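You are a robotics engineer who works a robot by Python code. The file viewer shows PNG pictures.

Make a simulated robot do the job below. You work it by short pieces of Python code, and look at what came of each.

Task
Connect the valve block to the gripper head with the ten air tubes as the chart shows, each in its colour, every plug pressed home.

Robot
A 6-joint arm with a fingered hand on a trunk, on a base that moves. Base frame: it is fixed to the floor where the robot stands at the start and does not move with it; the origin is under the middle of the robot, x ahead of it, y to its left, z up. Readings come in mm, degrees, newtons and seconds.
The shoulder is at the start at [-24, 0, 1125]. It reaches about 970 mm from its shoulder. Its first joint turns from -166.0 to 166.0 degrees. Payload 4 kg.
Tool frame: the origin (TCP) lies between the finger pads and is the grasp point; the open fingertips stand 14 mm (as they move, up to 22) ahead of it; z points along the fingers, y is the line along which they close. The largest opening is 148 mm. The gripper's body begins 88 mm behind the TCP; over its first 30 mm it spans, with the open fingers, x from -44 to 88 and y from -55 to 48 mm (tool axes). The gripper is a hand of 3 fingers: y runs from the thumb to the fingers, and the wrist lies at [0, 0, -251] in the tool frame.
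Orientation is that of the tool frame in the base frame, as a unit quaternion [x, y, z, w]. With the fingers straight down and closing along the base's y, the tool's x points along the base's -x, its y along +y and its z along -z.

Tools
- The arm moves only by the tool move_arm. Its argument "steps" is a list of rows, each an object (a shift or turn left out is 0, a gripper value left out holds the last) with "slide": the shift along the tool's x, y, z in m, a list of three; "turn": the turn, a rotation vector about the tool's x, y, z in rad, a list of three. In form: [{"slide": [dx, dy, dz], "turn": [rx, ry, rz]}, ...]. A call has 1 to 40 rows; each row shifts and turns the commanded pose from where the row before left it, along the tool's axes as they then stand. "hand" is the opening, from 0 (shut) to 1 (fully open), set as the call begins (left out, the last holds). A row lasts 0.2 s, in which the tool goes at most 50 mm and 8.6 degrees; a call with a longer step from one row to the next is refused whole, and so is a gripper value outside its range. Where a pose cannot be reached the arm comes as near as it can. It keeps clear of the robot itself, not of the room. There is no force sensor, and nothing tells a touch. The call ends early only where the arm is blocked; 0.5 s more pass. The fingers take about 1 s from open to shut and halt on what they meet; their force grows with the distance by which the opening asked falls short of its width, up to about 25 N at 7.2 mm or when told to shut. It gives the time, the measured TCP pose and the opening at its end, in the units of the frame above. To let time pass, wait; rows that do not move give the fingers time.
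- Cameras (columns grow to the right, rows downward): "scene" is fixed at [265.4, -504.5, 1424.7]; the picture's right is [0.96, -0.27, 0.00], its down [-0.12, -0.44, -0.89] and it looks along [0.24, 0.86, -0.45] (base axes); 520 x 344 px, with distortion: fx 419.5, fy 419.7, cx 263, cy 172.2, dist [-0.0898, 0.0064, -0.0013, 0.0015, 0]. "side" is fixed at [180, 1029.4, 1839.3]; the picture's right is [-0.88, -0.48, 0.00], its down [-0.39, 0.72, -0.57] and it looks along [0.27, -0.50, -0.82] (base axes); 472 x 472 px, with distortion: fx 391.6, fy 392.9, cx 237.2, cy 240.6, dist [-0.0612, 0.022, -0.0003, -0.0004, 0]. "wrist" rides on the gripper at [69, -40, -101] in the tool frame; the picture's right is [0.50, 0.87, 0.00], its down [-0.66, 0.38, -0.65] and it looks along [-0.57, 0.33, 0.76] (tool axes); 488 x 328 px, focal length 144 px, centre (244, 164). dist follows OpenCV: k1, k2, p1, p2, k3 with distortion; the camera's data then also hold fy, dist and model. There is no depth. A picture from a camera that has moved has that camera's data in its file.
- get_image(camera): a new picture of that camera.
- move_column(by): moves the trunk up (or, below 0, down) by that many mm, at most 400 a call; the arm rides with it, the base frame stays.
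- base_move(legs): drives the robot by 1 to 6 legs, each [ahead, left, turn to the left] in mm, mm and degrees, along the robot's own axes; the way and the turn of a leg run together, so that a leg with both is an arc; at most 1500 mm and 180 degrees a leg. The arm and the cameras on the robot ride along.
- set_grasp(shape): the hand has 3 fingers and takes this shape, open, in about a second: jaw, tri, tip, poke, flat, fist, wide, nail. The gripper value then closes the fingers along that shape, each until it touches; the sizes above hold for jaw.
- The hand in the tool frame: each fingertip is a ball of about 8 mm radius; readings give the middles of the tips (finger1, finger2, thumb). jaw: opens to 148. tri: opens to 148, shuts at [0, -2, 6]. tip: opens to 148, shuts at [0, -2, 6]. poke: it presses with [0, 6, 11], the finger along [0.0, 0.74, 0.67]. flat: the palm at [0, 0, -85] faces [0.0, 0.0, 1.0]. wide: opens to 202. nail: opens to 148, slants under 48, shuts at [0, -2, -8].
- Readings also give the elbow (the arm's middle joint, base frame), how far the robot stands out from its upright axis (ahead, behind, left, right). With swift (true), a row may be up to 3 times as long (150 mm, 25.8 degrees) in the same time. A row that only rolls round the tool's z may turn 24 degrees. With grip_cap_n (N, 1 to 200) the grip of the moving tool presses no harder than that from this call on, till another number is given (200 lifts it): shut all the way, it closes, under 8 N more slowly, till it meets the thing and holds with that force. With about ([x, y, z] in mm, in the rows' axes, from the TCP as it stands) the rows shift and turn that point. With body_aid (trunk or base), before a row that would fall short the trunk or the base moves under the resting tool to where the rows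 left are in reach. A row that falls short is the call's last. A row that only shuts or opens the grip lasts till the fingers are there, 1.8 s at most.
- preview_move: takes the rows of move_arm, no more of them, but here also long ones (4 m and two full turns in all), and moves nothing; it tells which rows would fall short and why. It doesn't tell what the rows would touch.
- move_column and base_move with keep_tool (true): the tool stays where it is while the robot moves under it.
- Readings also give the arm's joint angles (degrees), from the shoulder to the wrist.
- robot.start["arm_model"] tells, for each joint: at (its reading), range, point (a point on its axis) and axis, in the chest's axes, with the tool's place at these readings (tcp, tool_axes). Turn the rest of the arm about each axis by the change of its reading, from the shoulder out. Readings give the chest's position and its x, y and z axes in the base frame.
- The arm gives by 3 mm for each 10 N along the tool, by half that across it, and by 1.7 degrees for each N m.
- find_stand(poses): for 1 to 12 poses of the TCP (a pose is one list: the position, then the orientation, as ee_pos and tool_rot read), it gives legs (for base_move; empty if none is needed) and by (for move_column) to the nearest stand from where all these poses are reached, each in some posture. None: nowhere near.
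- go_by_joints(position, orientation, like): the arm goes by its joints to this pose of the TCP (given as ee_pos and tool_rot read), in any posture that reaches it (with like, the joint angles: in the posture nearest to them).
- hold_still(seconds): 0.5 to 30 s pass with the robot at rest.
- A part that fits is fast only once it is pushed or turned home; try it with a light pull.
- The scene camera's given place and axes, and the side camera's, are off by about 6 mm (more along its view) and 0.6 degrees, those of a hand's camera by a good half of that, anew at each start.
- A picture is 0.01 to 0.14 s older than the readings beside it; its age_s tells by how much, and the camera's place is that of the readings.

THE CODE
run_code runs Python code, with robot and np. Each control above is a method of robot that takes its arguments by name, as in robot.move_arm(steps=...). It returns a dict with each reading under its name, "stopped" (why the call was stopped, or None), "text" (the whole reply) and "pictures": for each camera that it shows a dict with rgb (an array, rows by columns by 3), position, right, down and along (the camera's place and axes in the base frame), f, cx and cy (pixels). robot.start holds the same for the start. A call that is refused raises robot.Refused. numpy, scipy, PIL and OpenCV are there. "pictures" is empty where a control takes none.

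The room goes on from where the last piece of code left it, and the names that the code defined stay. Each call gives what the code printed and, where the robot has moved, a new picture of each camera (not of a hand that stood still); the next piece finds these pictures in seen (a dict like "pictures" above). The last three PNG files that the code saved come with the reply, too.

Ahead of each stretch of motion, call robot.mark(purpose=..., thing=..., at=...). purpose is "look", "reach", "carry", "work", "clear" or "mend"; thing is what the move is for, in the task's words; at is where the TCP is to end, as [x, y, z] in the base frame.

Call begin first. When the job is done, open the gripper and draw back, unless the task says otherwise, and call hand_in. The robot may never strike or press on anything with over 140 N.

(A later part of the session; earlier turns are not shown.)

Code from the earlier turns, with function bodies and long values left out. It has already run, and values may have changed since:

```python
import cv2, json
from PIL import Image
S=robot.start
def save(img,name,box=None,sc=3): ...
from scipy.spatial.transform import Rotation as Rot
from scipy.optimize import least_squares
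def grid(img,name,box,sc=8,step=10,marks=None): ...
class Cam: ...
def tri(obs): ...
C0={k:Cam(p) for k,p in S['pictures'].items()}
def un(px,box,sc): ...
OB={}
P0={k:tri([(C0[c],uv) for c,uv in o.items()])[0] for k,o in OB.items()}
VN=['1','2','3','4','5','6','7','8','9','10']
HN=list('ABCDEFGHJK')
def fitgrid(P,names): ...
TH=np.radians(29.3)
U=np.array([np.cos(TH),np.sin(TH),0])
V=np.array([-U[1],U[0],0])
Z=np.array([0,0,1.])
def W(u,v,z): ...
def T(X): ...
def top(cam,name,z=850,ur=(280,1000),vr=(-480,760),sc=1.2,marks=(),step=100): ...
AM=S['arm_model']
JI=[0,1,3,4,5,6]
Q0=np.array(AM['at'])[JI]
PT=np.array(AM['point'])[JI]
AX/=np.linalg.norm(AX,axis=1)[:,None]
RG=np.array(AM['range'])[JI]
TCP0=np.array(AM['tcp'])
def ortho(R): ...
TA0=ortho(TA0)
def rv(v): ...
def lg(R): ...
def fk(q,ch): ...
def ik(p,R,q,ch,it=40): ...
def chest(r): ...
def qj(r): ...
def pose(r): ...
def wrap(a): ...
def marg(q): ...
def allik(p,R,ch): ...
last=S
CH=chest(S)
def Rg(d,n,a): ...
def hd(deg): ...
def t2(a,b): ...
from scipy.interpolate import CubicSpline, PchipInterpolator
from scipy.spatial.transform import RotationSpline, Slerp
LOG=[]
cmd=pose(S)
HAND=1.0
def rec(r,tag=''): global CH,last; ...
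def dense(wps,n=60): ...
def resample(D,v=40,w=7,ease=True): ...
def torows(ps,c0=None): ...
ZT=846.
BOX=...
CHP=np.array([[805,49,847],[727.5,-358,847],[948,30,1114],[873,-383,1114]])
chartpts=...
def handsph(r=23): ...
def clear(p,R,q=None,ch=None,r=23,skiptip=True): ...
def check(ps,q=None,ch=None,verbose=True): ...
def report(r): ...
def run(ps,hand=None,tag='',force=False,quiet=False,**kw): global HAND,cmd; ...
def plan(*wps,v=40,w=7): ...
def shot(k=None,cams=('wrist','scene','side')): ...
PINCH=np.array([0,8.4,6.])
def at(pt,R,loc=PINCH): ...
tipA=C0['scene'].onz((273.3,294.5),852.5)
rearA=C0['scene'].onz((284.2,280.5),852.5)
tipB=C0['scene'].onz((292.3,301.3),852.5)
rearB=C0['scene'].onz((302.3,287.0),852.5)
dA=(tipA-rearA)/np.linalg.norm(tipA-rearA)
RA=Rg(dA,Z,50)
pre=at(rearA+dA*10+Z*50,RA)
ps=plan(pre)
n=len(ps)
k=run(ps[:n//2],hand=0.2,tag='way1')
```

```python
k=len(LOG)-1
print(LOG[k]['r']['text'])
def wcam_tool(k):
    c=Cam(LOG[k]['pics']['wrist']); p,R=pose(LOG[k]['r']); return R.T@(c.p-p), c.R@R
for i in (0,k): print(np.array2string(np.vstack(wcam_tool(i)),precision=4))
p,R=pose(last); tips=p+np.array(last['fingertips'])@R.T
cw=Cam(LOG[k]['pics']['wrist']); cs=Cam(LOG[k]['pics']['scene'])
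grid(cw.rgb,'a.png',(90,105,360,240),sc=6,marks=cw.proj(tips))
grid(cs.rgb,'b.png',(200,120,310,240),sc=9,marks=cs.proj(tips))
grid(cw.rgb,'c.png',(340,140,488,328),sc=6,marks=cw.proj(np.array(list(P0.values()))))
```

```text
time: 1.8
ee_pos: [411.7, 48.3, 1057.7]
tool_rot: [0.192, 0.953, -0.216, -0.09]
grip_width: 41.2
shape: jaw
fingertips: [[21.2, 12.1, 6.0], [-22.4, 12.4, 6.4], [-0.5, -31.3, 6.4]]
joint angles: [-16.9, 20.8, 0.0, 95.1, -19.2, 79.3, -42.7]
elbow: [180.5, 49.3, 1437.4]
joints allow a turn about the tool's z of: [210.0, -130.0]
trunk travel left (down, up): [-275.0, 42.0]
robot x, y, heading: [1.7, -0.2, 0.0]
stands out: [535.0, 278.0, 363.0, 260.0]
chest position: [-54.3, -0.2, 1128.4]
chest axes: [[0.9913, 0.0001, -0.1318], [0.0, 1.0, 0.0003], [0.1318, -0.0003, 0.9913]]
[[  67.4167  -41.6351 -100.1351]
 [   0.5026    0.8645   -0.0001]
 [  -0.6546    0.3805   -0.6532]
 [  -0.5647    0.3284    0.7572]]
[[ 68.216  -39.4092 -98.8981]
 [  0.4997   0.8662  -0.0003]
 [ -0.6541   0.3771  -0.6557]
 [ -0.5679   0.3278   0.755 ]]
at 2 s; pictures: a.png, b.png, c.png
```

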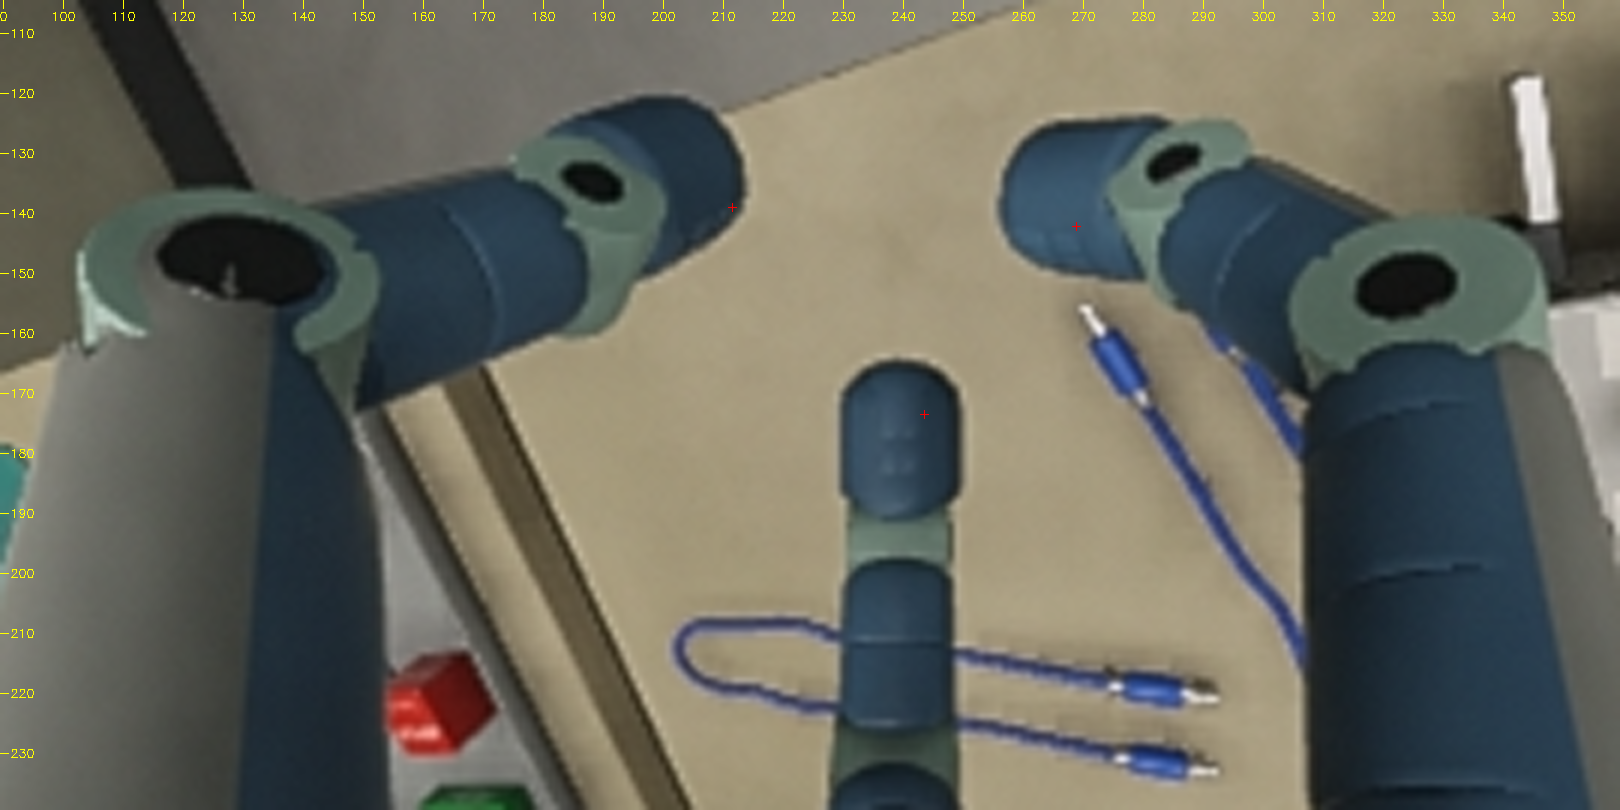

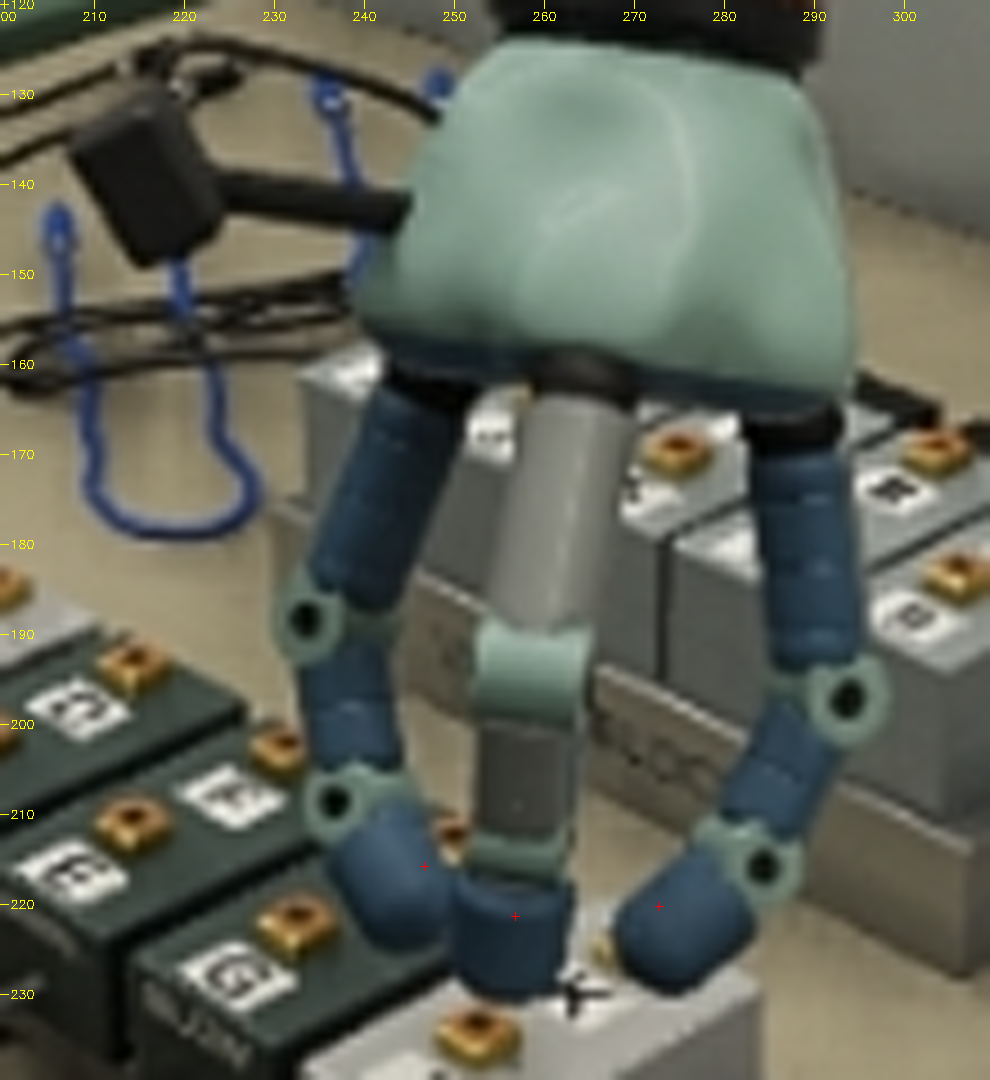

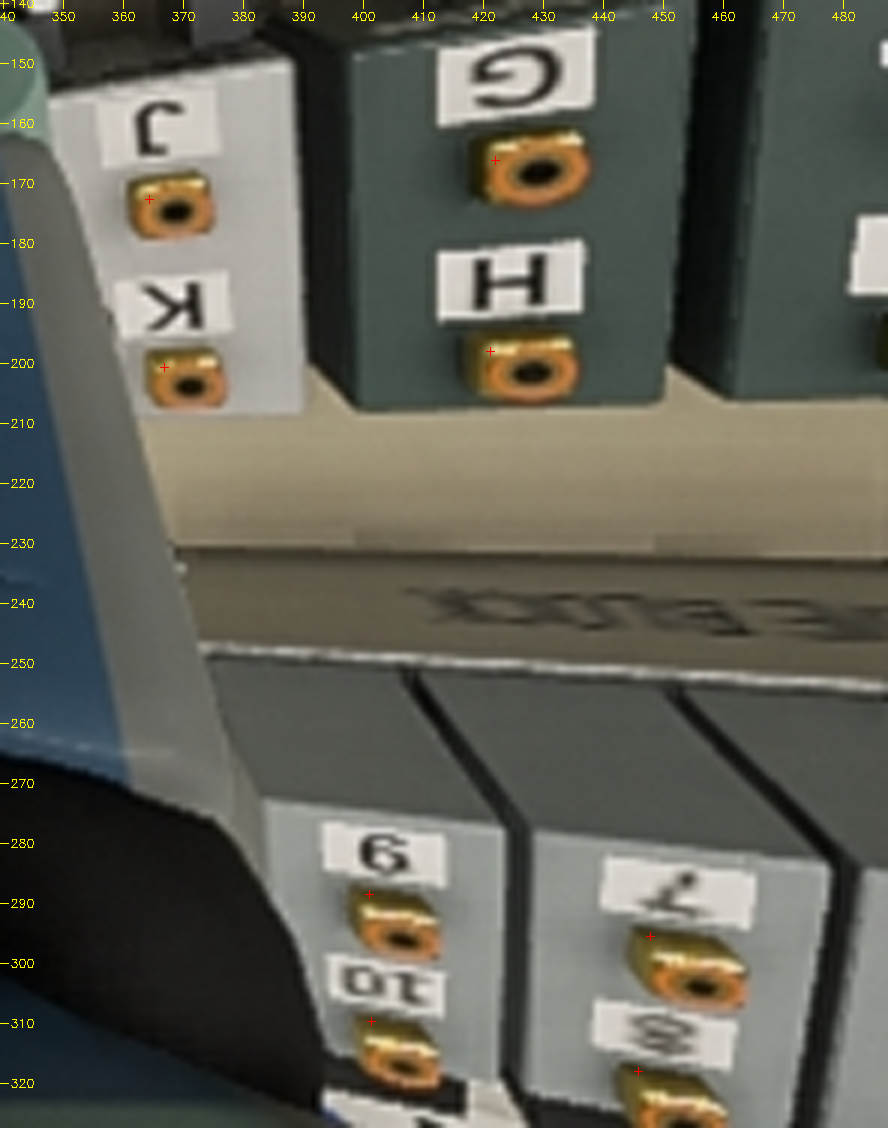

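```python
k=run(plan(pre),tag='pre1'); shot()
print(last['text'])
print(np.array2string(np.vstack(wcam_tool(k)),precision=4))
save(LOG[k]['pics']['wrist']['rgb'],'a.png')
p,R=pose(last); tips=p+np.array(last['fingertips'])@R.T
cs=Cam(LOG[k]['pics']['scene'])
grid(cs.rgb,'b.png',(230,170,390,320),sc=7,marks=cs.proj(tips))
```

```text
rows 7 ik True margin 10 maxdq 9 min|j5| 81 clear 27 head:fing q [-21.  61.  54. -21. 105. -20.]
t=3.8 stop: None TCP(uvz) [ 461.99 -141.84  912.4 ] err(uvz) [ 1.32  0.56 -0.39] rot [-0.17 -0.17  0.06] w 29.6 [[19.9, 11.7, 6.7], [-19.9, 12.7, 6.6], [-0.4, -22.3, 5.9]] q [-21.  62.  54. -21. 105. -20.]
time: 3.8
ee_pos: [472.3, 102.4, 912.4]
tool_rot: [0.348, 0.837, -0.39, -0.16]
grip_width: 29.6
shape: jaw
fingertips: [[19.9, 11.7, 6.7], [-19.9, 12.7, 6.6], [-0.4, -22.3, 5.9]]
joint angles: [-20.6, 61.5, 0.0, 53.6, -21.1, 104.6, -19.8]
elbow: [315.7, 122.4, 1223.4]
joints allow a turn about the tool's z of: [190.0, -150.0]
trunk travel left (down, up): [-275.0, 42.0]
robot x, y, heading: [1.8, -0.2, 0.0]
stands out: [674.0, 278.0, 364.0, 260.0]
chest position: [-53.8, 0.1, 1128.4]
chest axes: [[0.9912, 0.0, -0.1322], [0.0, 1.0, 0.0], [0.1322, 0.0, 0.9912]]
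[[ 68.5075 -40.7419 -99.6179]
 [  0.5035   0.864   -0.0008]
 [ -0.6548   0.381   -0.6528]
 [ -0.5637   0.3292   0.7575]]
at 4 s; pictures: scene, wrist, side, a.png, b.png
```

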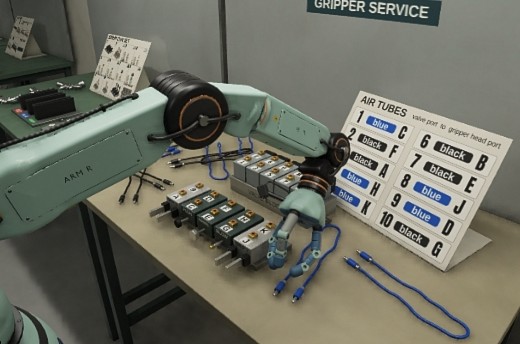

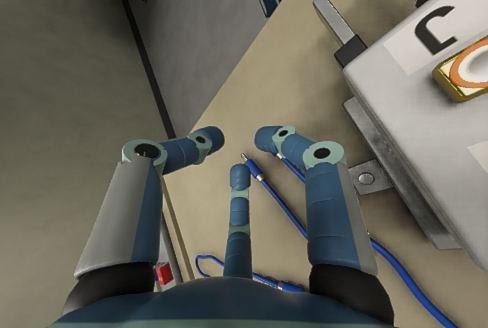

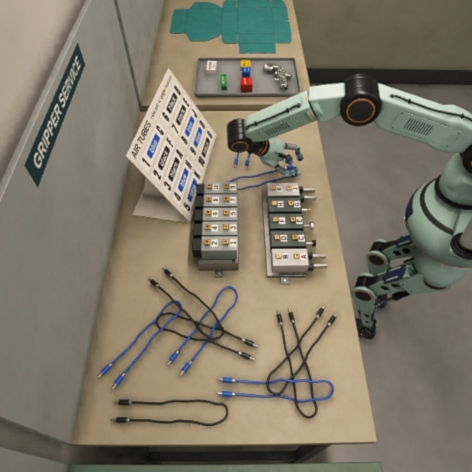

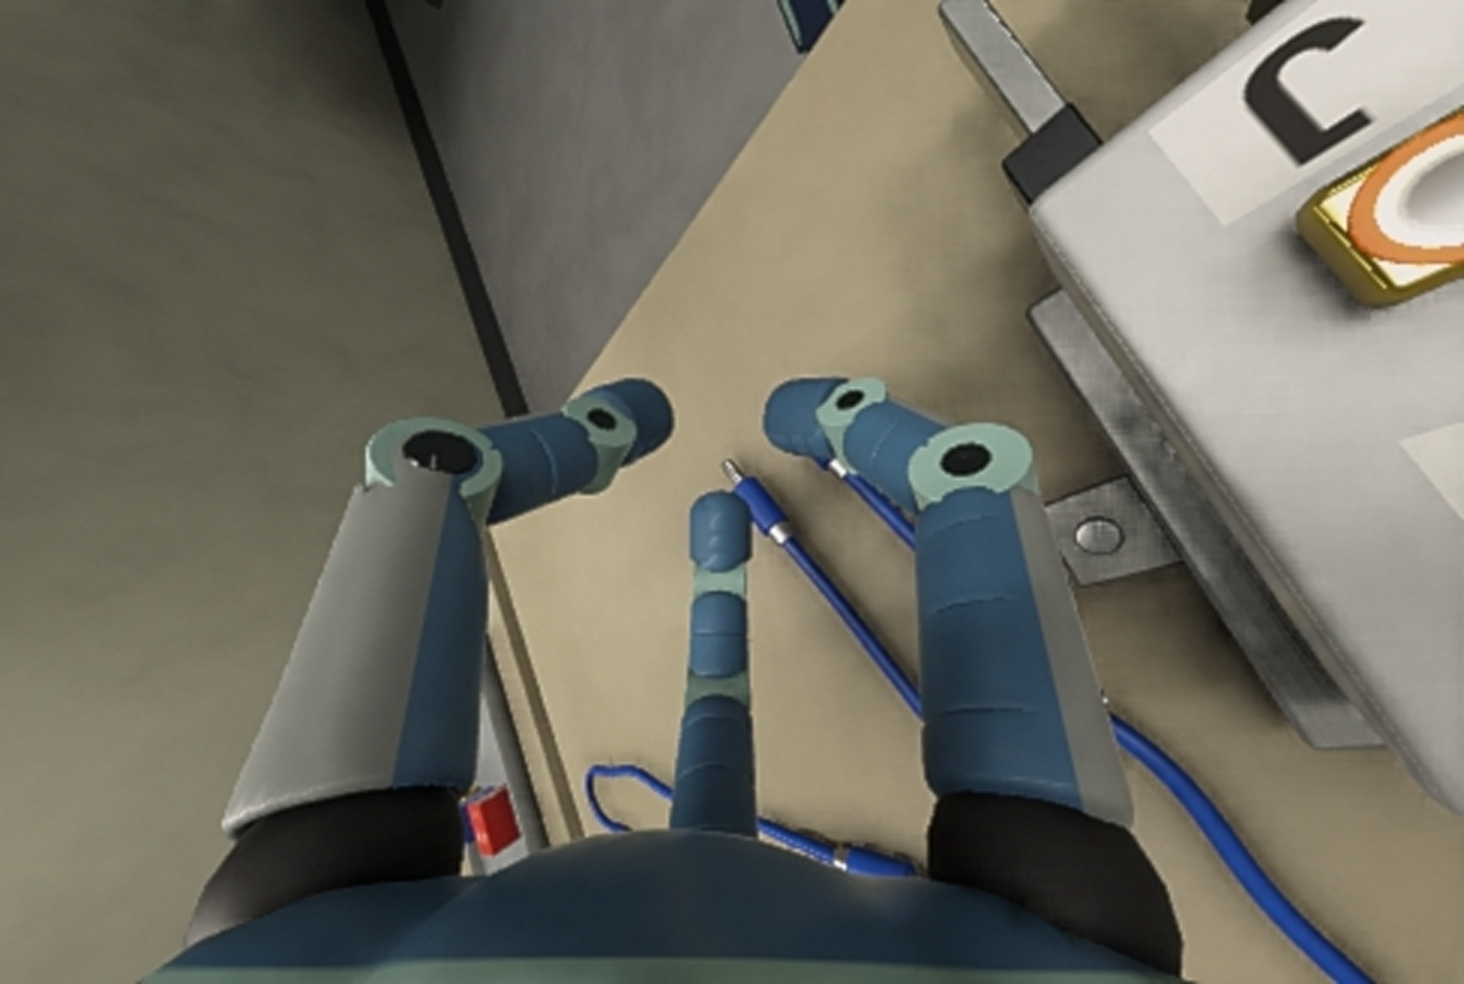

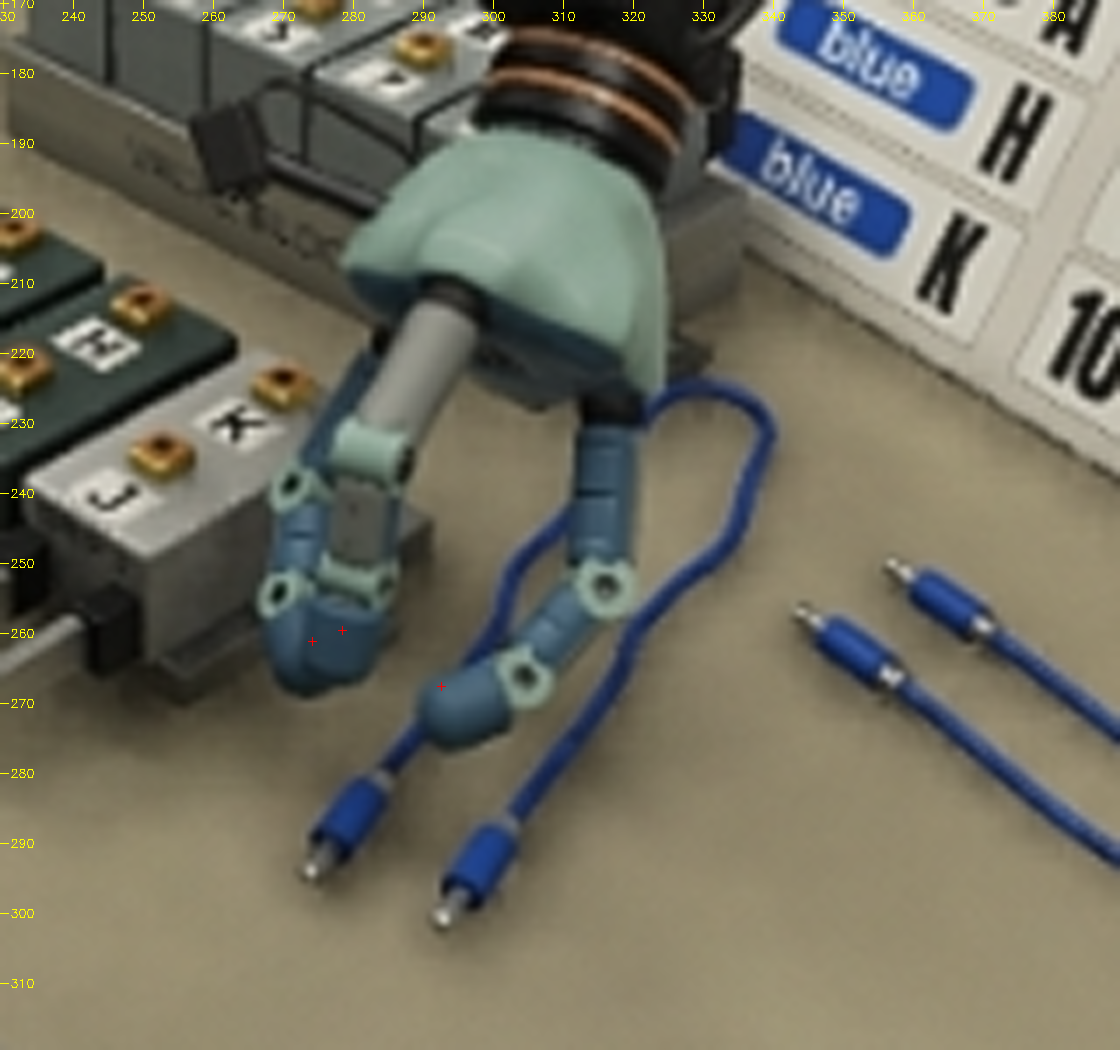

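```python
def blob(img,uv,rad=3,dark=True,it=4,chan=None):
    g=img.astype(float).mean(2) if chan is None else img[...,chan].astype(float)
    uv=np.array(uv,float); s=8
    for i in range(it):
        xs=np.arange(-rad,rad+.01,.25); xx,yy=np.meshgrid(xs,xs)
        p=cv2.remap(g.astype(np.float32),(xx+uv[0]).astype(np.float32),(yy+uv[1]).astype(np.float32),cv2.INTER_CUBIC)
        m=xx**2+yy**2<=rad**2
        if not dark: p=-p
        lo=p[m].min(); hi=np.percentile(p[m],75); w=np.clip((lo+hi)/2-p+(hi-lo)*.1,0,None)*m
        w=np.minimum(w,(hi-lo)*.4)
        uv=uv+[(w*xx).sum()/w.sum(),(w*yy).sum()/w.sum()]
    return uv
def pic(k,c): return LOG[k]['pics'][c]['rgb']
# ports
PO=[] # (k,cam,name,uv,sigma)
for n,o in OB.items():
    PO.append((0,'scene',n,blob(pic(0,'scene'),o['scene'],1.6,chan=0),.35))
    PO.append((0,'side',n,o['side'],.4))
    if 'wrist' in o: PO.append((0,'wrist',n,o['wrist'],.4))
for n,px in {'J':(176,212),'K':(191,386),'G':(539,173),'H':(533,372),'9':(403,940),'10':(404,1067),'7':(701,987)}.items():
    PO.append((1,'wrist',n,blob(pic(1,'wrist'),un(px,(340,140),6),3 if n in 'JKGH' else 2.2,chan=0),.25))
# finger pins: (k,cam,finger,joint,side,uv)
PIN=[]
for k,c,f,j,sd,uv,rad in [(0,'wrist',2,1,1,un((308,438),(0,0),3),0),(0,'wrist',2,2,1,un((359,318),(0,0),3),9),(0,'wrist',0,1,-1,un((1103,445),(0,0),3),14),(0,'wrist',0,2,-1,un((1060,320),(0,0),3),9),
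  (2,'wrist',2,2,1,un((601,419),(0,0),3),6),(2,'wrist',0,1,-1,un((965,459),(0,0),3),10),(2,'wrist',0,2,-1,un((849,399),(0,0),3),6),
  (0,'scene',0,1,-1,un((268,621),(120,0),6),4),(0,'scene',0,2,-1,un((236,762),(120,0),6),3.5),(0,'scene',1,1,1,un((853,570),(120,0),6),3.2),(0,'scene',1,2,1,un((888,697),(120,0),6),3),
  (2,'scene',0,1,-1,un((291,485),(230,170),7),2),(2,'scene',0,2,-1,un((279,593),(230,170),7),2),(2,'scene',1,1,1,un((606,586),(230,170),7),2.3),(2,'scene',1,2,1,un((526,678),(230,170),7),2.2)]:
    if rad and c=='scene': uv=blob(pic(k,c),uv,rad)
    PIN.append((k,c,f,j,sd,uv))
grid(pic(2,'wrist'),'a.png',(110,115,400,215),sc=5,marks=[x[5] for x in PIN if x[0]==2 and x[1]=='wrist'])
grid(pic(0,'wrist'),'b.png',(60,75,410,200),sc=4,marks=[x[5] for x in PIN if x[0]==0 and x[1]=='wrist'])
grid(pic(2,'wrist'),'c.png',(400,10,488,120),sc=8)
MP=np.array([69.,-40,-101]); 
MR=ortho(np.array([[.5,.866,0],[-.655,.378,-.654],[-.566,.327,.756]]))
for k in range(3):
    e=LOG[k]; p,R=pose(e['r']); c=Cam(e['pics']['wrist']); R2=c.R.T@MR; p2=c.p-R2@MP; p3,R3=fk(qj(e['r']),chest(e['r']))[:2]; pc,Rc=e['cmd']
    print(k,'ee',p-pc,np.degrees(lg(R@Rc.T)),'cam',p2-pc,np.degrees(lg(R2@Rc.T)),'fk',p3-pc,np.degrees(lg(R3@Rc.T)))
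```

```text
0 ee [0. 0. 0.] [0. 0. 0.] cam [ 1.36 -1.48 -0.95] [-0.03  0.06  0.17] fk [ 1.19  0.28 -1.4 ] [0.03 0.11 0.07]
1 ee [-0.34 -0.22 -0.36] [0.03 0.11 0.08] cam [ 0.29 -0.77 -2.47] [ 0.05 -0.02  0.1 ] fk [-0.79  0.63 -1.44] [-0.03  0.07  0.12]
2 ee [ 0.88  1.14 -0.39] [-0.06 -0.23  0.06] cam [-0.06 -0.01 -1.  ] [ 0.1  -0.05  0.13] fk [ 1.13  1.12 -0.95] [ 0.02 -0.2   0.1 ]
at 4 s; pictures: a.png, b.png, c.png
```

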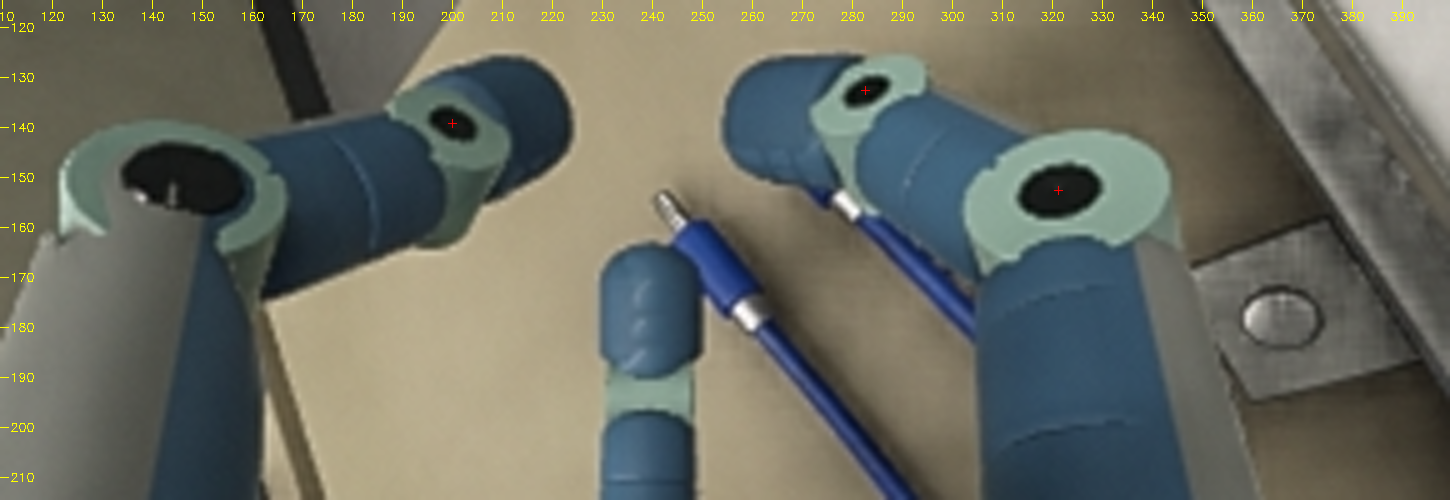

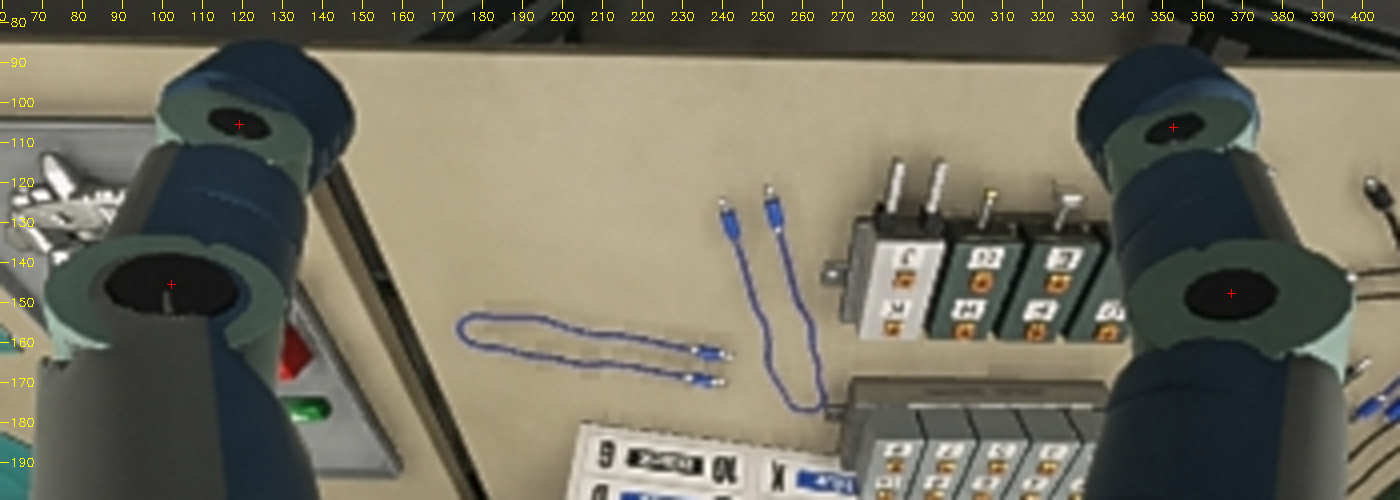

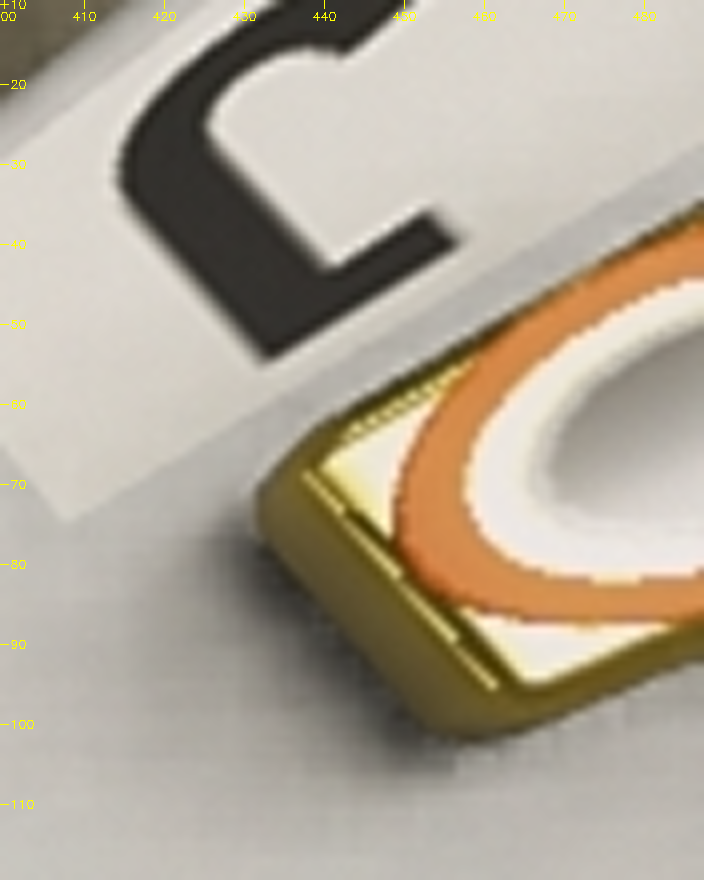

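```python
grid(pic(2,'wrist'),'a.png',(300,0,488,260),sc=5)
grid(pic(1,'wrist'),'b.png',(255,100,420,240),sc=8)
grid(pic(2,'wrist'),'c.png',(232,140,300,195),sc=16,step=5)
```

```text
at 4 s; pictures: a.png, b.png, c.png
```

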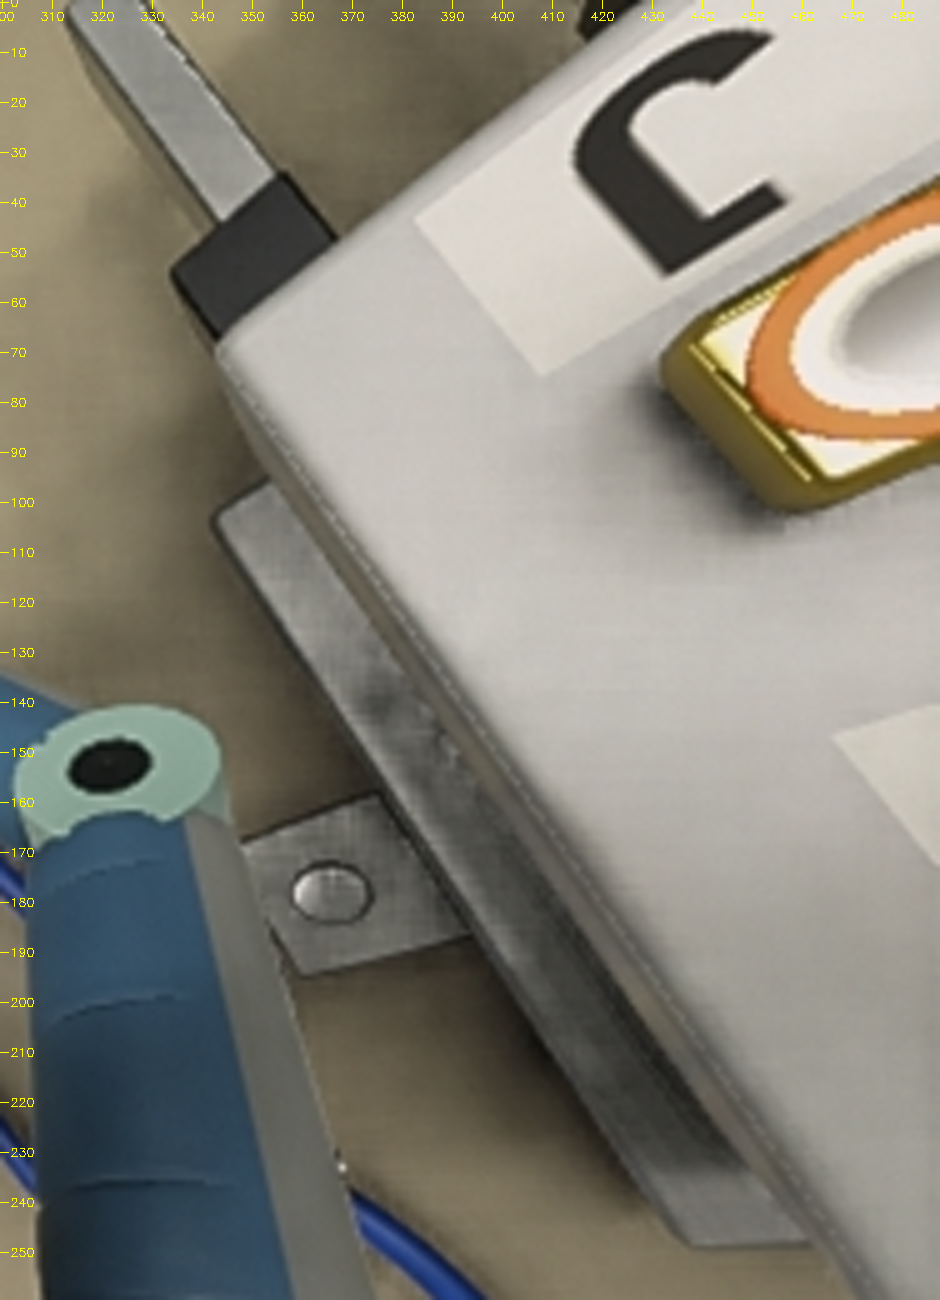

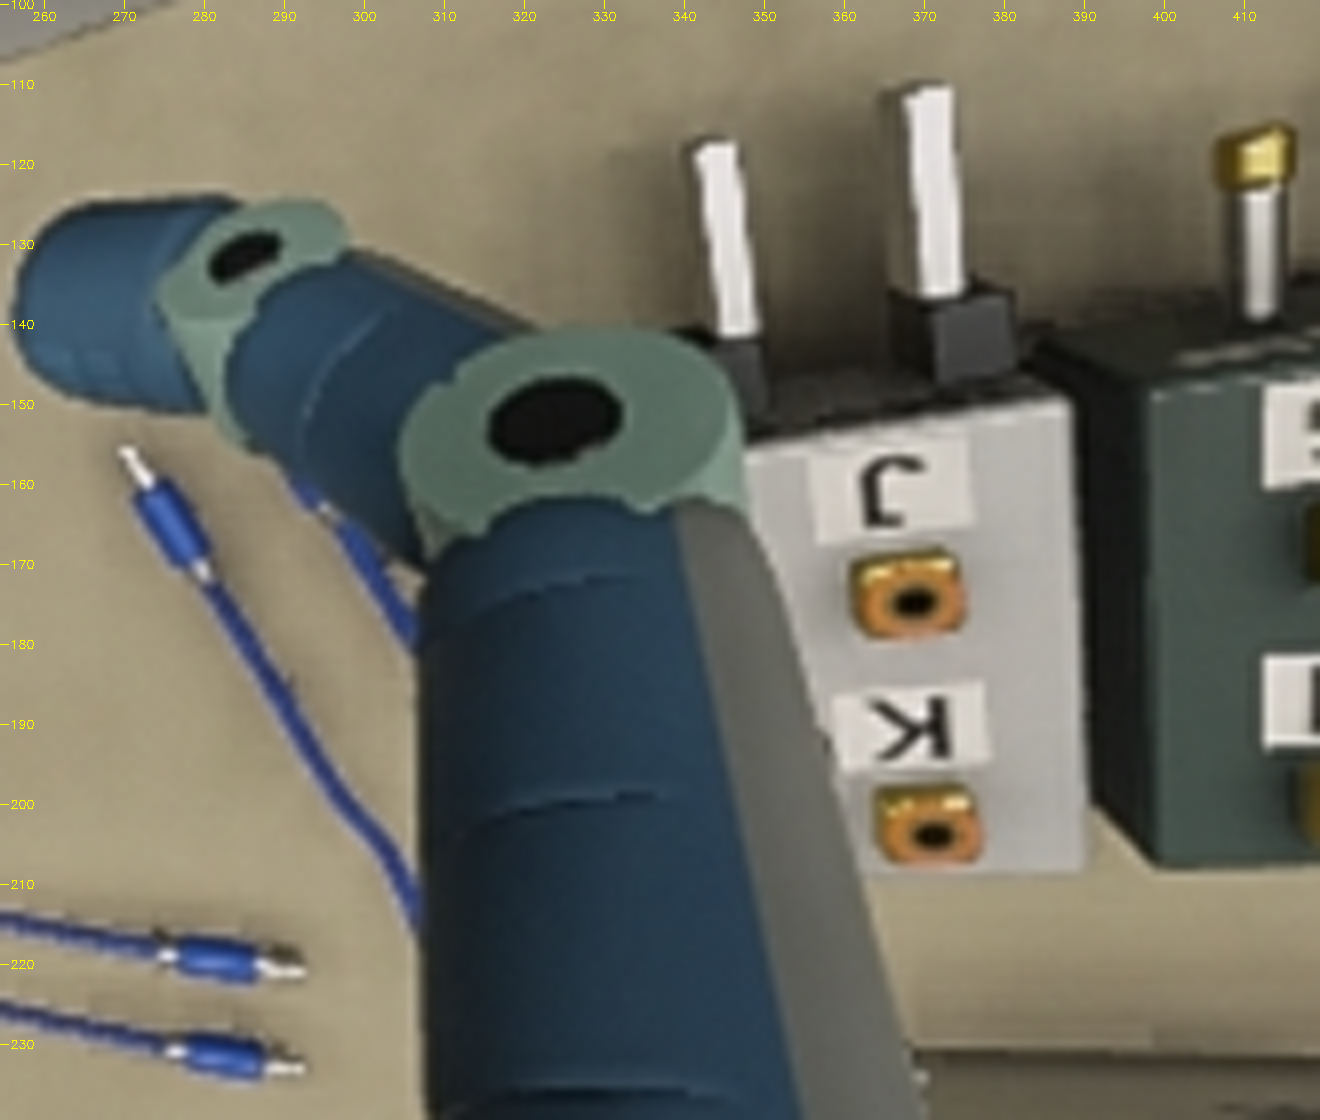

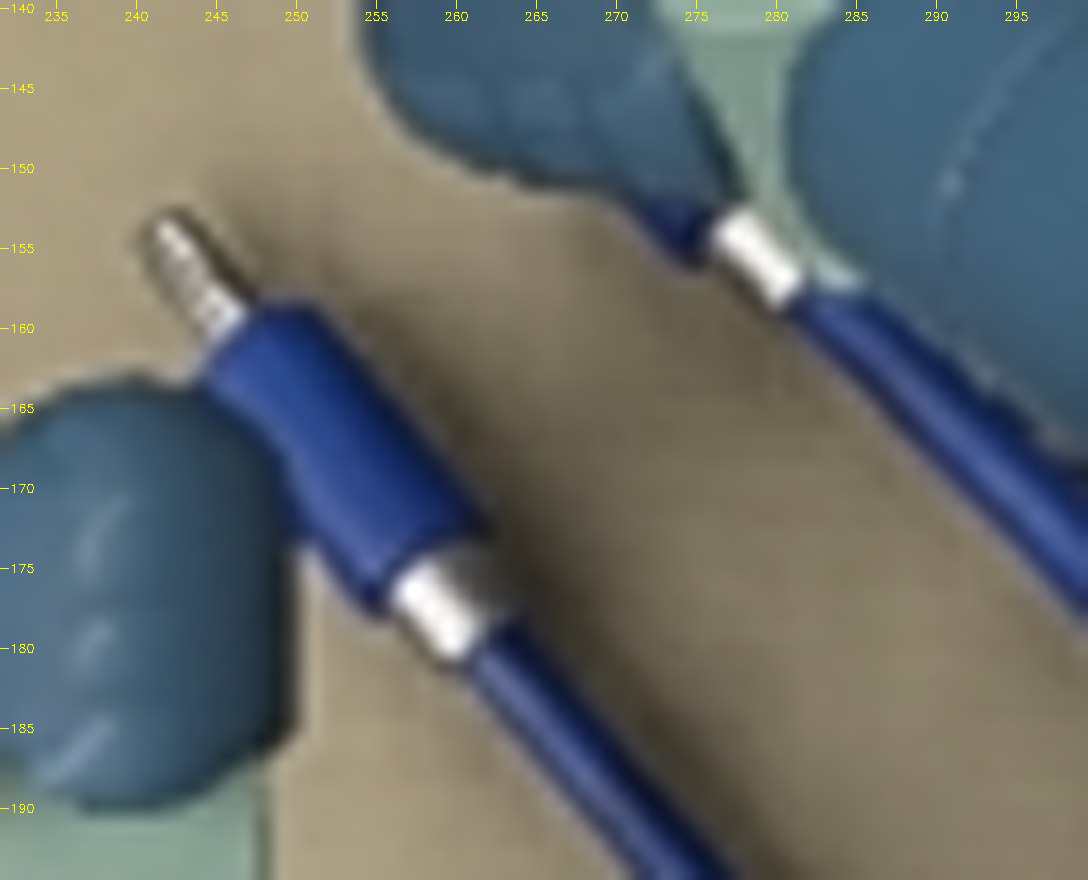

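```python
FP={'screw':[(0,'scene',un((982,836),(140,140),7),.7),(0,'wrist',un((430,384),(225,105),10),.6),(2,'wrist',np.array([365.8,178.0]),.6)],
'labJ1':[(1,'wrist',un((806,452),(255,100),8),.5),(2,'wrist',un((413,219),(300,0),5),.5)],
'labJ2':[(1,'wrist',un((817,544),(255,100),8),.4),(2,'wrist',un((541,377),(300,0),5),.5)],
'Jc':[(1,'wrist',un((863,528),(255,100),8),.4),(2,'wrist',un((667,277),(300,0),5),.5)],
'labK':[(1,'wrist',un((830,695),(255,100),8),.6),(2,'wrist',un((832,738),(300,0),5),.5)],
'tipB':[(2,'wrist',np.array([241.6,153.6]),.5),(1,'wrist',np.array([270,155.6]),.5),(0,'scene',np.array([292.6,301.0]),.6),(0,'wrist',np.array([239.9,124.3]),.6)],
'ferB':[(2,'wrist',np.array([259.6,177.2]),.4),(1,'wrist',np.array([279.9,170.3]),.4),(0,'scene',np.array([302.2,287.2]),.6),(0,'side',un((843,101),(180,155),8),.7)]}
RINGJ=[un(x,(400,10),8) for x in [(394,510),(400,465),(430,408),(470,366),(404,560),(450,603),(520,622),(600,624),(560,300),(640,248)]]
def avgpose(k):
    e=LOG[k]; p,R=pose(e['r']); c=Cam(e['pics']['wrist']); R2=c.R.T@MR; p2=c.p-R2@MP; p3,R3=fk(qj(e['r']),chest(e['r']))[:2]
    return (p+p3+p2*.6)/2.6, Rot.from_matrix([R,R2,R3,R3]).mean().as_matrix()
def mkw(p,R,m,rgb=None):
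    c=C0['wrist'].copy(); c.p=p+R@MP; c.R=MR@R.T; c=c.adj(m); c.rgb=rgb; c.cx=244+CXO; c.cy=164+CXO; return c
CXO=-0.5
def gridpts(x,names,dv):
    u=np.array([np.cos(x[3]),np.sin(x[3]),0]);v=np.array([-u[1],u[0],0])
    return {n:x[:3]+u*(i%2-.5)*52-v*(i//2-2)*dv for i,n in enumerate(names)}
FE=[np.array([np.cos(a),np.sin(a),0]) for a in np.radians([30,150,270])]
AP={k:avgpose(k) for k in range(3)}
fpn=list(FP); pinkeys=sorted({(k,f==2,j) for k,c,f,j,sd,uv in PIN})
def unpack(x):
    i=0;d={}
    for nm,n in [('scene',6),('side',6),('m',6),('gv',4),('gh',4),('ps',18),('fp',3*len(fpn)),('pin',2*len(pinkeys)),('w',4),('ring',1)]:
        d[nm]=x[i:i+n]; i+=n
    return d
def res(x,show=False):
    d=unpack(x); r=[]
    cs={'scene':C0['scene'].adj(d['scene']),'side':C0['side'].adj(d['side'])}
    ps={k:(AP[k][0]+d['ps'][6*k:6*k+3],rv(d['ps'][6*k+3:6*k+6])@AP[k][1]) for k in range(3)}
    cw={k:mkw(*ps[k],d['m']) for k in range(3)}
    g=lambda k,c: cw[k] if c=='wrist' else cs[c]
    for c in ('scene','side'): r+=[d[c][:3]/[4,4,7],d[c][3:]/np.radians(.5)]
    r+=[d['m'][:3]/[2.5,2.5,4],d['m'][3:]/np.radians(.35)]
    r.append(d['ps']/np.tile([.4]*3+[np.radians(.06)]*3,3))
    PP={**gridpts(d['gv'],VN,52),**gridpts(d['gh'],HN,64)}
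    for k,c,n,uv,s in PO:
        e=g(k,c).proj(PP[n])-uv; r.append(e/s)
        if show and (np.abs(e).max()>.6 or k==1): print(k,c,n,e)
    for i,n in enumerate(fpn):
        X=d['fp'][3*i:3*i+3]
        for k,c,uv,s in FP[n]:
            e=g(k,c).proj(X)-uv; r.append(e/s)
            if show: print(n,k,c,e,T(X))
    for k,c,f,j,sd,uv in PIN:
        i=pinkeys.index((k,f==2,j)); rr,zz=d['pin'][2*i:2*i+2]; X=FE[f]*rr+Z*zz+np.cross(Z,FE[f])*sd*d['w'][(f==2)*2+j-1]
        e=g(k,c).proj(ps[k][0]+ps[k][1]@X)-uv; r.append(e/.5)
        if show: print('pin',k,c,f,j,e,X)
    r.append((d['w']-[10,9,10,9])/1.5); r.append((d['w'][:2]-d['w'][2:])/.7)
    X=cw[2].onz(np.array(RINGJ),PP['J'][2]); e=np.linalg.norm(X-PP['J'],axis=1)-d['ring']; r.append(e/.2); r.append((d['ring']-7)/1)
    if show: print('ring',e,d['ring'])
    return np.concatenate(r)
x0=np.r_[np.zeros(18),575.9,428.6,948,TH,400.4,330.8,912,TH,np.zeros(18),
  np.concatenate([tri([(Cam(LOG[k]['pics'][c]),uv) for k,c,uv,s in FP[n]])[0] for n in fpn]),np.concatenate([[60 if k==0 else 40,-40 if j==1 else -10] for k,f,j in pinkeys]),10,9,10,9,7]
sol=least_squares(res,x0,x_scale='jac',loss='soft_l1'); print(sol.cost); res(sol.x,True); D=unpack(sol.x)
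sd_=unpack(np.sqrt(np.diag(np.linalg.inv(sol.jac.T@sol.jac))))
for nm in ('scene','side','m'): print(nm,D[nm][:3],np.degrees(D[nm][3:]),'+-',sd_[nm][:3],np.degrees(sd_[nm][3:]))
for nm in ('gv','gh'): print(nm,T(D[nm][:3]),np.degrees(D[nm][3]),sd_[nm])
print(D['ps'].reshape(3,6)[:,:3],D['w'],dict(zip(pinkeys,D['pin'].reshape(-1,2))))
```

```text
36.88164631845552
0 scene 2 [-1.32 -2.41]
0 scene 4 [0.1 2.6]
0 scene 6 [0.74 2.55]
1 wrist J [-0.07 -0.02]
1 wrist K [-0.09  0.02]
1 wrist G [ 0.07 -0.06]
1 wrist H [-0.02  0.02]
1 wrist 9 [ 0.02 -0.04]
1 wrist 10 [-0.08 -0.08]
1 wrist 7 [-0.01  0.01]
screw 0 scene [0.14 0.07] [518.57 -81.63 855.49]
screw 0 wrist [0.09 0.22] [518.57 -81.63 855.49]
screw 2 wrist [-0.   -0.06] [518.57 -81.63 855.49]
labJ1 1 wrist [ 0.15 -0.02] [456.55 -44.13 904.78]
labJ1 2 wrist [-0.02  0.02] [456.55 -44.13 904.78]
labJ2 1 wrist [ 0.04 -0.01] [475.22 -44.57 906.84]
labJ2 2 wrist [-0.01  0.01] [475.22 -44.57 906.84]
Jc 1 wrist [ 0.27 -0.01] [473.47 -36.64 906.16]
Jc 2 wrist [-0.05  0.04] [473.47 -36.64 906.16]
labK 1 wrist [ 0.33 -0.06] [509.53 -44.4  905.82]
labK 2 wrist [-0.03  0.03] [509.53 -44.4  905.82]
tipB 2 wrist [-0.08  0.33] [ 441.66 -185.85  857.56]
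tipB 1 wrist [ 0.1  -0.16] [ 441.66 -185.85  857.56]
tipB 0 scene [-0.2  -0.02] [ 441.66 -185.85  857.56]
tipB 0 wrist [ 0.1 -0.4] [ 441.66 -185.85  857.56]
ferB 2 wrist [0.04 0.02] [ 480.48 -173.64  858.73]
ferB 1 wrist [-0.32  0.36] [ 480.48 -173.64  858.73]
ferB 0 scene [-1.18  0.09] [ 480.48 -173.64  858.73]
ferB 0 side [0.23 0.59] [ 480.48 -173.64  858.73]
pin 0 wrist 2 1 [-0.  0.] [  9.69 -67.52 -47.53]
pin 0 wrist 2 2 [-0.  0.] [  9.08 -78.88 -17.14]
pin 0 wrist 0 1 [-0.03 -0.1 ] [ 62.35  24.89 -47.4 ]
pin 0 wrist 0 2 [0.08 0.11] [ 71.97  31.05 -15.08]
pin 2 wrist 2 2 [-0. -0.] [  9.08 -34.7  -14.65]
pin 2 wrist 0 1 [-0.02  0.05] [ 49.24  17.31 -40.55]
pin 2 wrist 0 2 [-0.01 -0.06] [38.04 11.45 -8.91]
pin 0 scene 0 1 [ 0.05 -0.11] [ 62.35  24.89 -47.4 ]
pin 0 scene 0 2 [0.1 0.2] [ 71.97  31.05 -15.08]
pin 0 scene 1 1 [-0.02 -0.16] [-62.35  24.89 -47.4 ]
pin 0 scene 1 2 [0.02 0.02] [-71.97  31.05 -15.08]
pin 2 scene 0 1 [-0.05 -0.13] [ 49.24  17.31 -40.55]
pin 2 scene 0 2 [-0.1  -0.23] [38.04 11.45 -8.91]
pin 2 scene 1 1 [0.06 0.25] [-49.24  17.31 -40.55]
pin 2 scene 1 2 [-0.16  0.  ] [-38.04  11.45  -8.91]
ring [-0.    0.03  0.03 -0.07  0.12  0.15 -0.01 -0.18 -0.22  0.09] [7.2]
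scene [ 1.3  -1.93  6.42] [-0.19  0.08 -0.23] +- [1.78 2.21 1.85] [0.14 0.16 0.14]
side [-0.4  -0.73 -7.45] [0.04 0.01 0.06] +- [3.55 3.37 4.14] [0.18 0.18 0.26]
m [2.79 0.38 7.33] [ 0.04 -0.13  0.24] +- [0.94 1.05 1.38] [0.13 0.13 0.2 ]
gv [712.87  95.46 950.68] 29.15352314589173 [1.46 1.29 2.04 0.  ]
gh [512.4   95.34 914.85] 29.21123864209218 [1.2  1.02 1.73 0.  ]
[[-0.06  0.12  0.11]
 [-0.13 -0.12 -0.2 ]
 [ 0.18 -0.02  0.05]] [9.62 9.1  9.69 9.08] {(0, False, 1): array([ 66.44, -47.4 ]), (0, False, 2): array([ 77.85, -15.08]), (0, True, 1): array([ 67.52, -47.53]), (0, True, 2): array([ 78.88, -17.14]), (2, False, 1): array([ 51.3 , -40.55]), (2, False, 2): array([38.67, -8.91]), (2, True, 2): array([ 34.7 , -14.65])}
at 4 s; pictures: none, as the robot has not moved
```

```python
def setcal(D):
    global CS,MNT,PP,CAL
    CAL=D; CS={'scene':C0['scene'].adj(D['scene']),'side':C0['side'].adj(D['side'])}; MNT=D['m'].copy()
    PP={**gridpts(D['gv'],VN,52),**gridpts(D['gh'],HN,64)}
setcal(D)
def cam(k,c):
    if c=='wrist': return mkw(*avgpose(k),MNT,pic(k,c))
    o=CS[c].copy(); o.rgb=pic(k,c); return o
# plug model: s measured from the front face of the body, positive toward the tip
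PL=dict(Lt=12.,rt=2.5,Lb=24.,rb=6.,Lf=7.,rf=4.,rc=2.75)
def perp(d):
    a=np.cross(d,[0,0,1.]) if abs(d[2])<.9 else np.cross(d,[1.,0,0]); a/=np.linalg.norm(a); return a,np.cross(d,a)
def plugsegs(): 
    L=PL; return [(0,L['Lt'],L['rt']),(-L['Lb'],0,L['rb']),(-L['Lb']-L['Lf'],-L['Lb'],L['rf']),(-L['Lb']-L['Lf']-20,-L['Lb']-L['Lf'],L['rc'])]
def pluglines(c,F,d):
    out=[]; a,b=perp(d); th=np.linspace(0,2*np.pi,25)
    for s0,s1,r in plugsegs():
        n=np.cross(d,F-c.p); n/=np.linalg.norm(n)
        for sg in (1,-1): out.append(c.proj(np.array([F+d*s0+sg*r*n,F+d*s1+sg*r*n])))
        if r!=PL['rc']:
            for s in (s0,s1): out.append(c.proj(F+d*s+r*(np.outer(np.cos(th),a)+np.outer(np.sin(th),b))))
    return out
def circ(c,X,r,n=Z):
    a,b=perp(n); th=np.linspace(0,2*np.pi,37); return c.proj(X+r*(np.outer(np.cos(th),a)+np.outer(np.sin(th),b)))
def view(c,ctr,half=30,sc=12,lines=(),marks=(),step=10,gamma=1.0):
    H,Wd=c.rgb.shape[:2]; x0=int(np.clip(round(ctr[0])-half,0,Wd-2*half)); y0=int(np.clip(round(ctr[1])-half,0,H-2*half))
    img=c.rgb if gamma==1 else (255*(c.rgb/255.)**gamma).astype(np.uint8)
    im=grid(img,None,(x0,y0,x0+2*half,y0+2*half),sc,step,marks)
    for l in lines:
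        col=(255,40,40)
        if isinstance(l,tuple): l,col=l
        cv2.polylines(im,[np.round((l-[x0,y0]+.5)*sc*16).astype(np.int32)],False,col,1,cv2.LINE_AA,4)
    return im
def sheet(ims,name,cols=None):
    cols=cols or len(ims); h=max(i.shape[0] for i in ims); w=max(i.shape[1] for i in ims); rows=-(-len(ims)//cols)
    o=np.zeros((h*rows,w*cols,3),np.uint8)
    for n,i in enumerate(ims): o[n//cols*h:n//cols*h+i.shape[0],n%cols*w:n%cols*w+i.shape[1]]=i
    Image.fromarray(o).save(name)
c2=cam(2,'wrist'); zb=858.
for nm,uv in [('tip',(241.4,153.3)),('bodyfront',(246.9,160.5)),('bodyrear',(258,175.3)),('ferrear',(261.8,179.7)),('bl',(243.7,163)),('br',(250.8,158.5)),('rl',(254.7,178)),('rr',(261.5,172.5))]: print(nm,T(c2.onz(uv,zb)))
tB=D['fp'][3*fpn.index('tipB'):][:3]; fB=D['fp'][3*fpn.index('ferB'):][:3]; dB=tB-fB; dB[2]=0; dB/=np.linalg.norm(dB)
FB=c2.onz((246.9,160.5),zb)
ims=[]
for k,c,h,s in [(2,'wrist',25,14),(1,'wrist',14,25),(2,'scene',14,25),(0,'side',14,25)]:
    cc=cam(k,c); ims.append(view(cc,cc.proj(FB-dB*10),h,s,pluglines(cc,FB,dB)))
sheet(ims,'a.png',2)
```

```text
tip [ 440.86 -185.06  858.  ]
bodyfront [ 453.41 -181.54  858.  ]
bodyrear [ 477.23 -175.12  858.  ]
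ferrear [ 484.16 -172.63  858.  ]
bl [ 453.79 -188.36  858.  ]
br [ 454.11 -174.34  858.  ]
rl [ 478.28 -181.75  858.  ]
rr [ 476.24 -168.45  858.  ]
at 4 s; pictures: a.png
```

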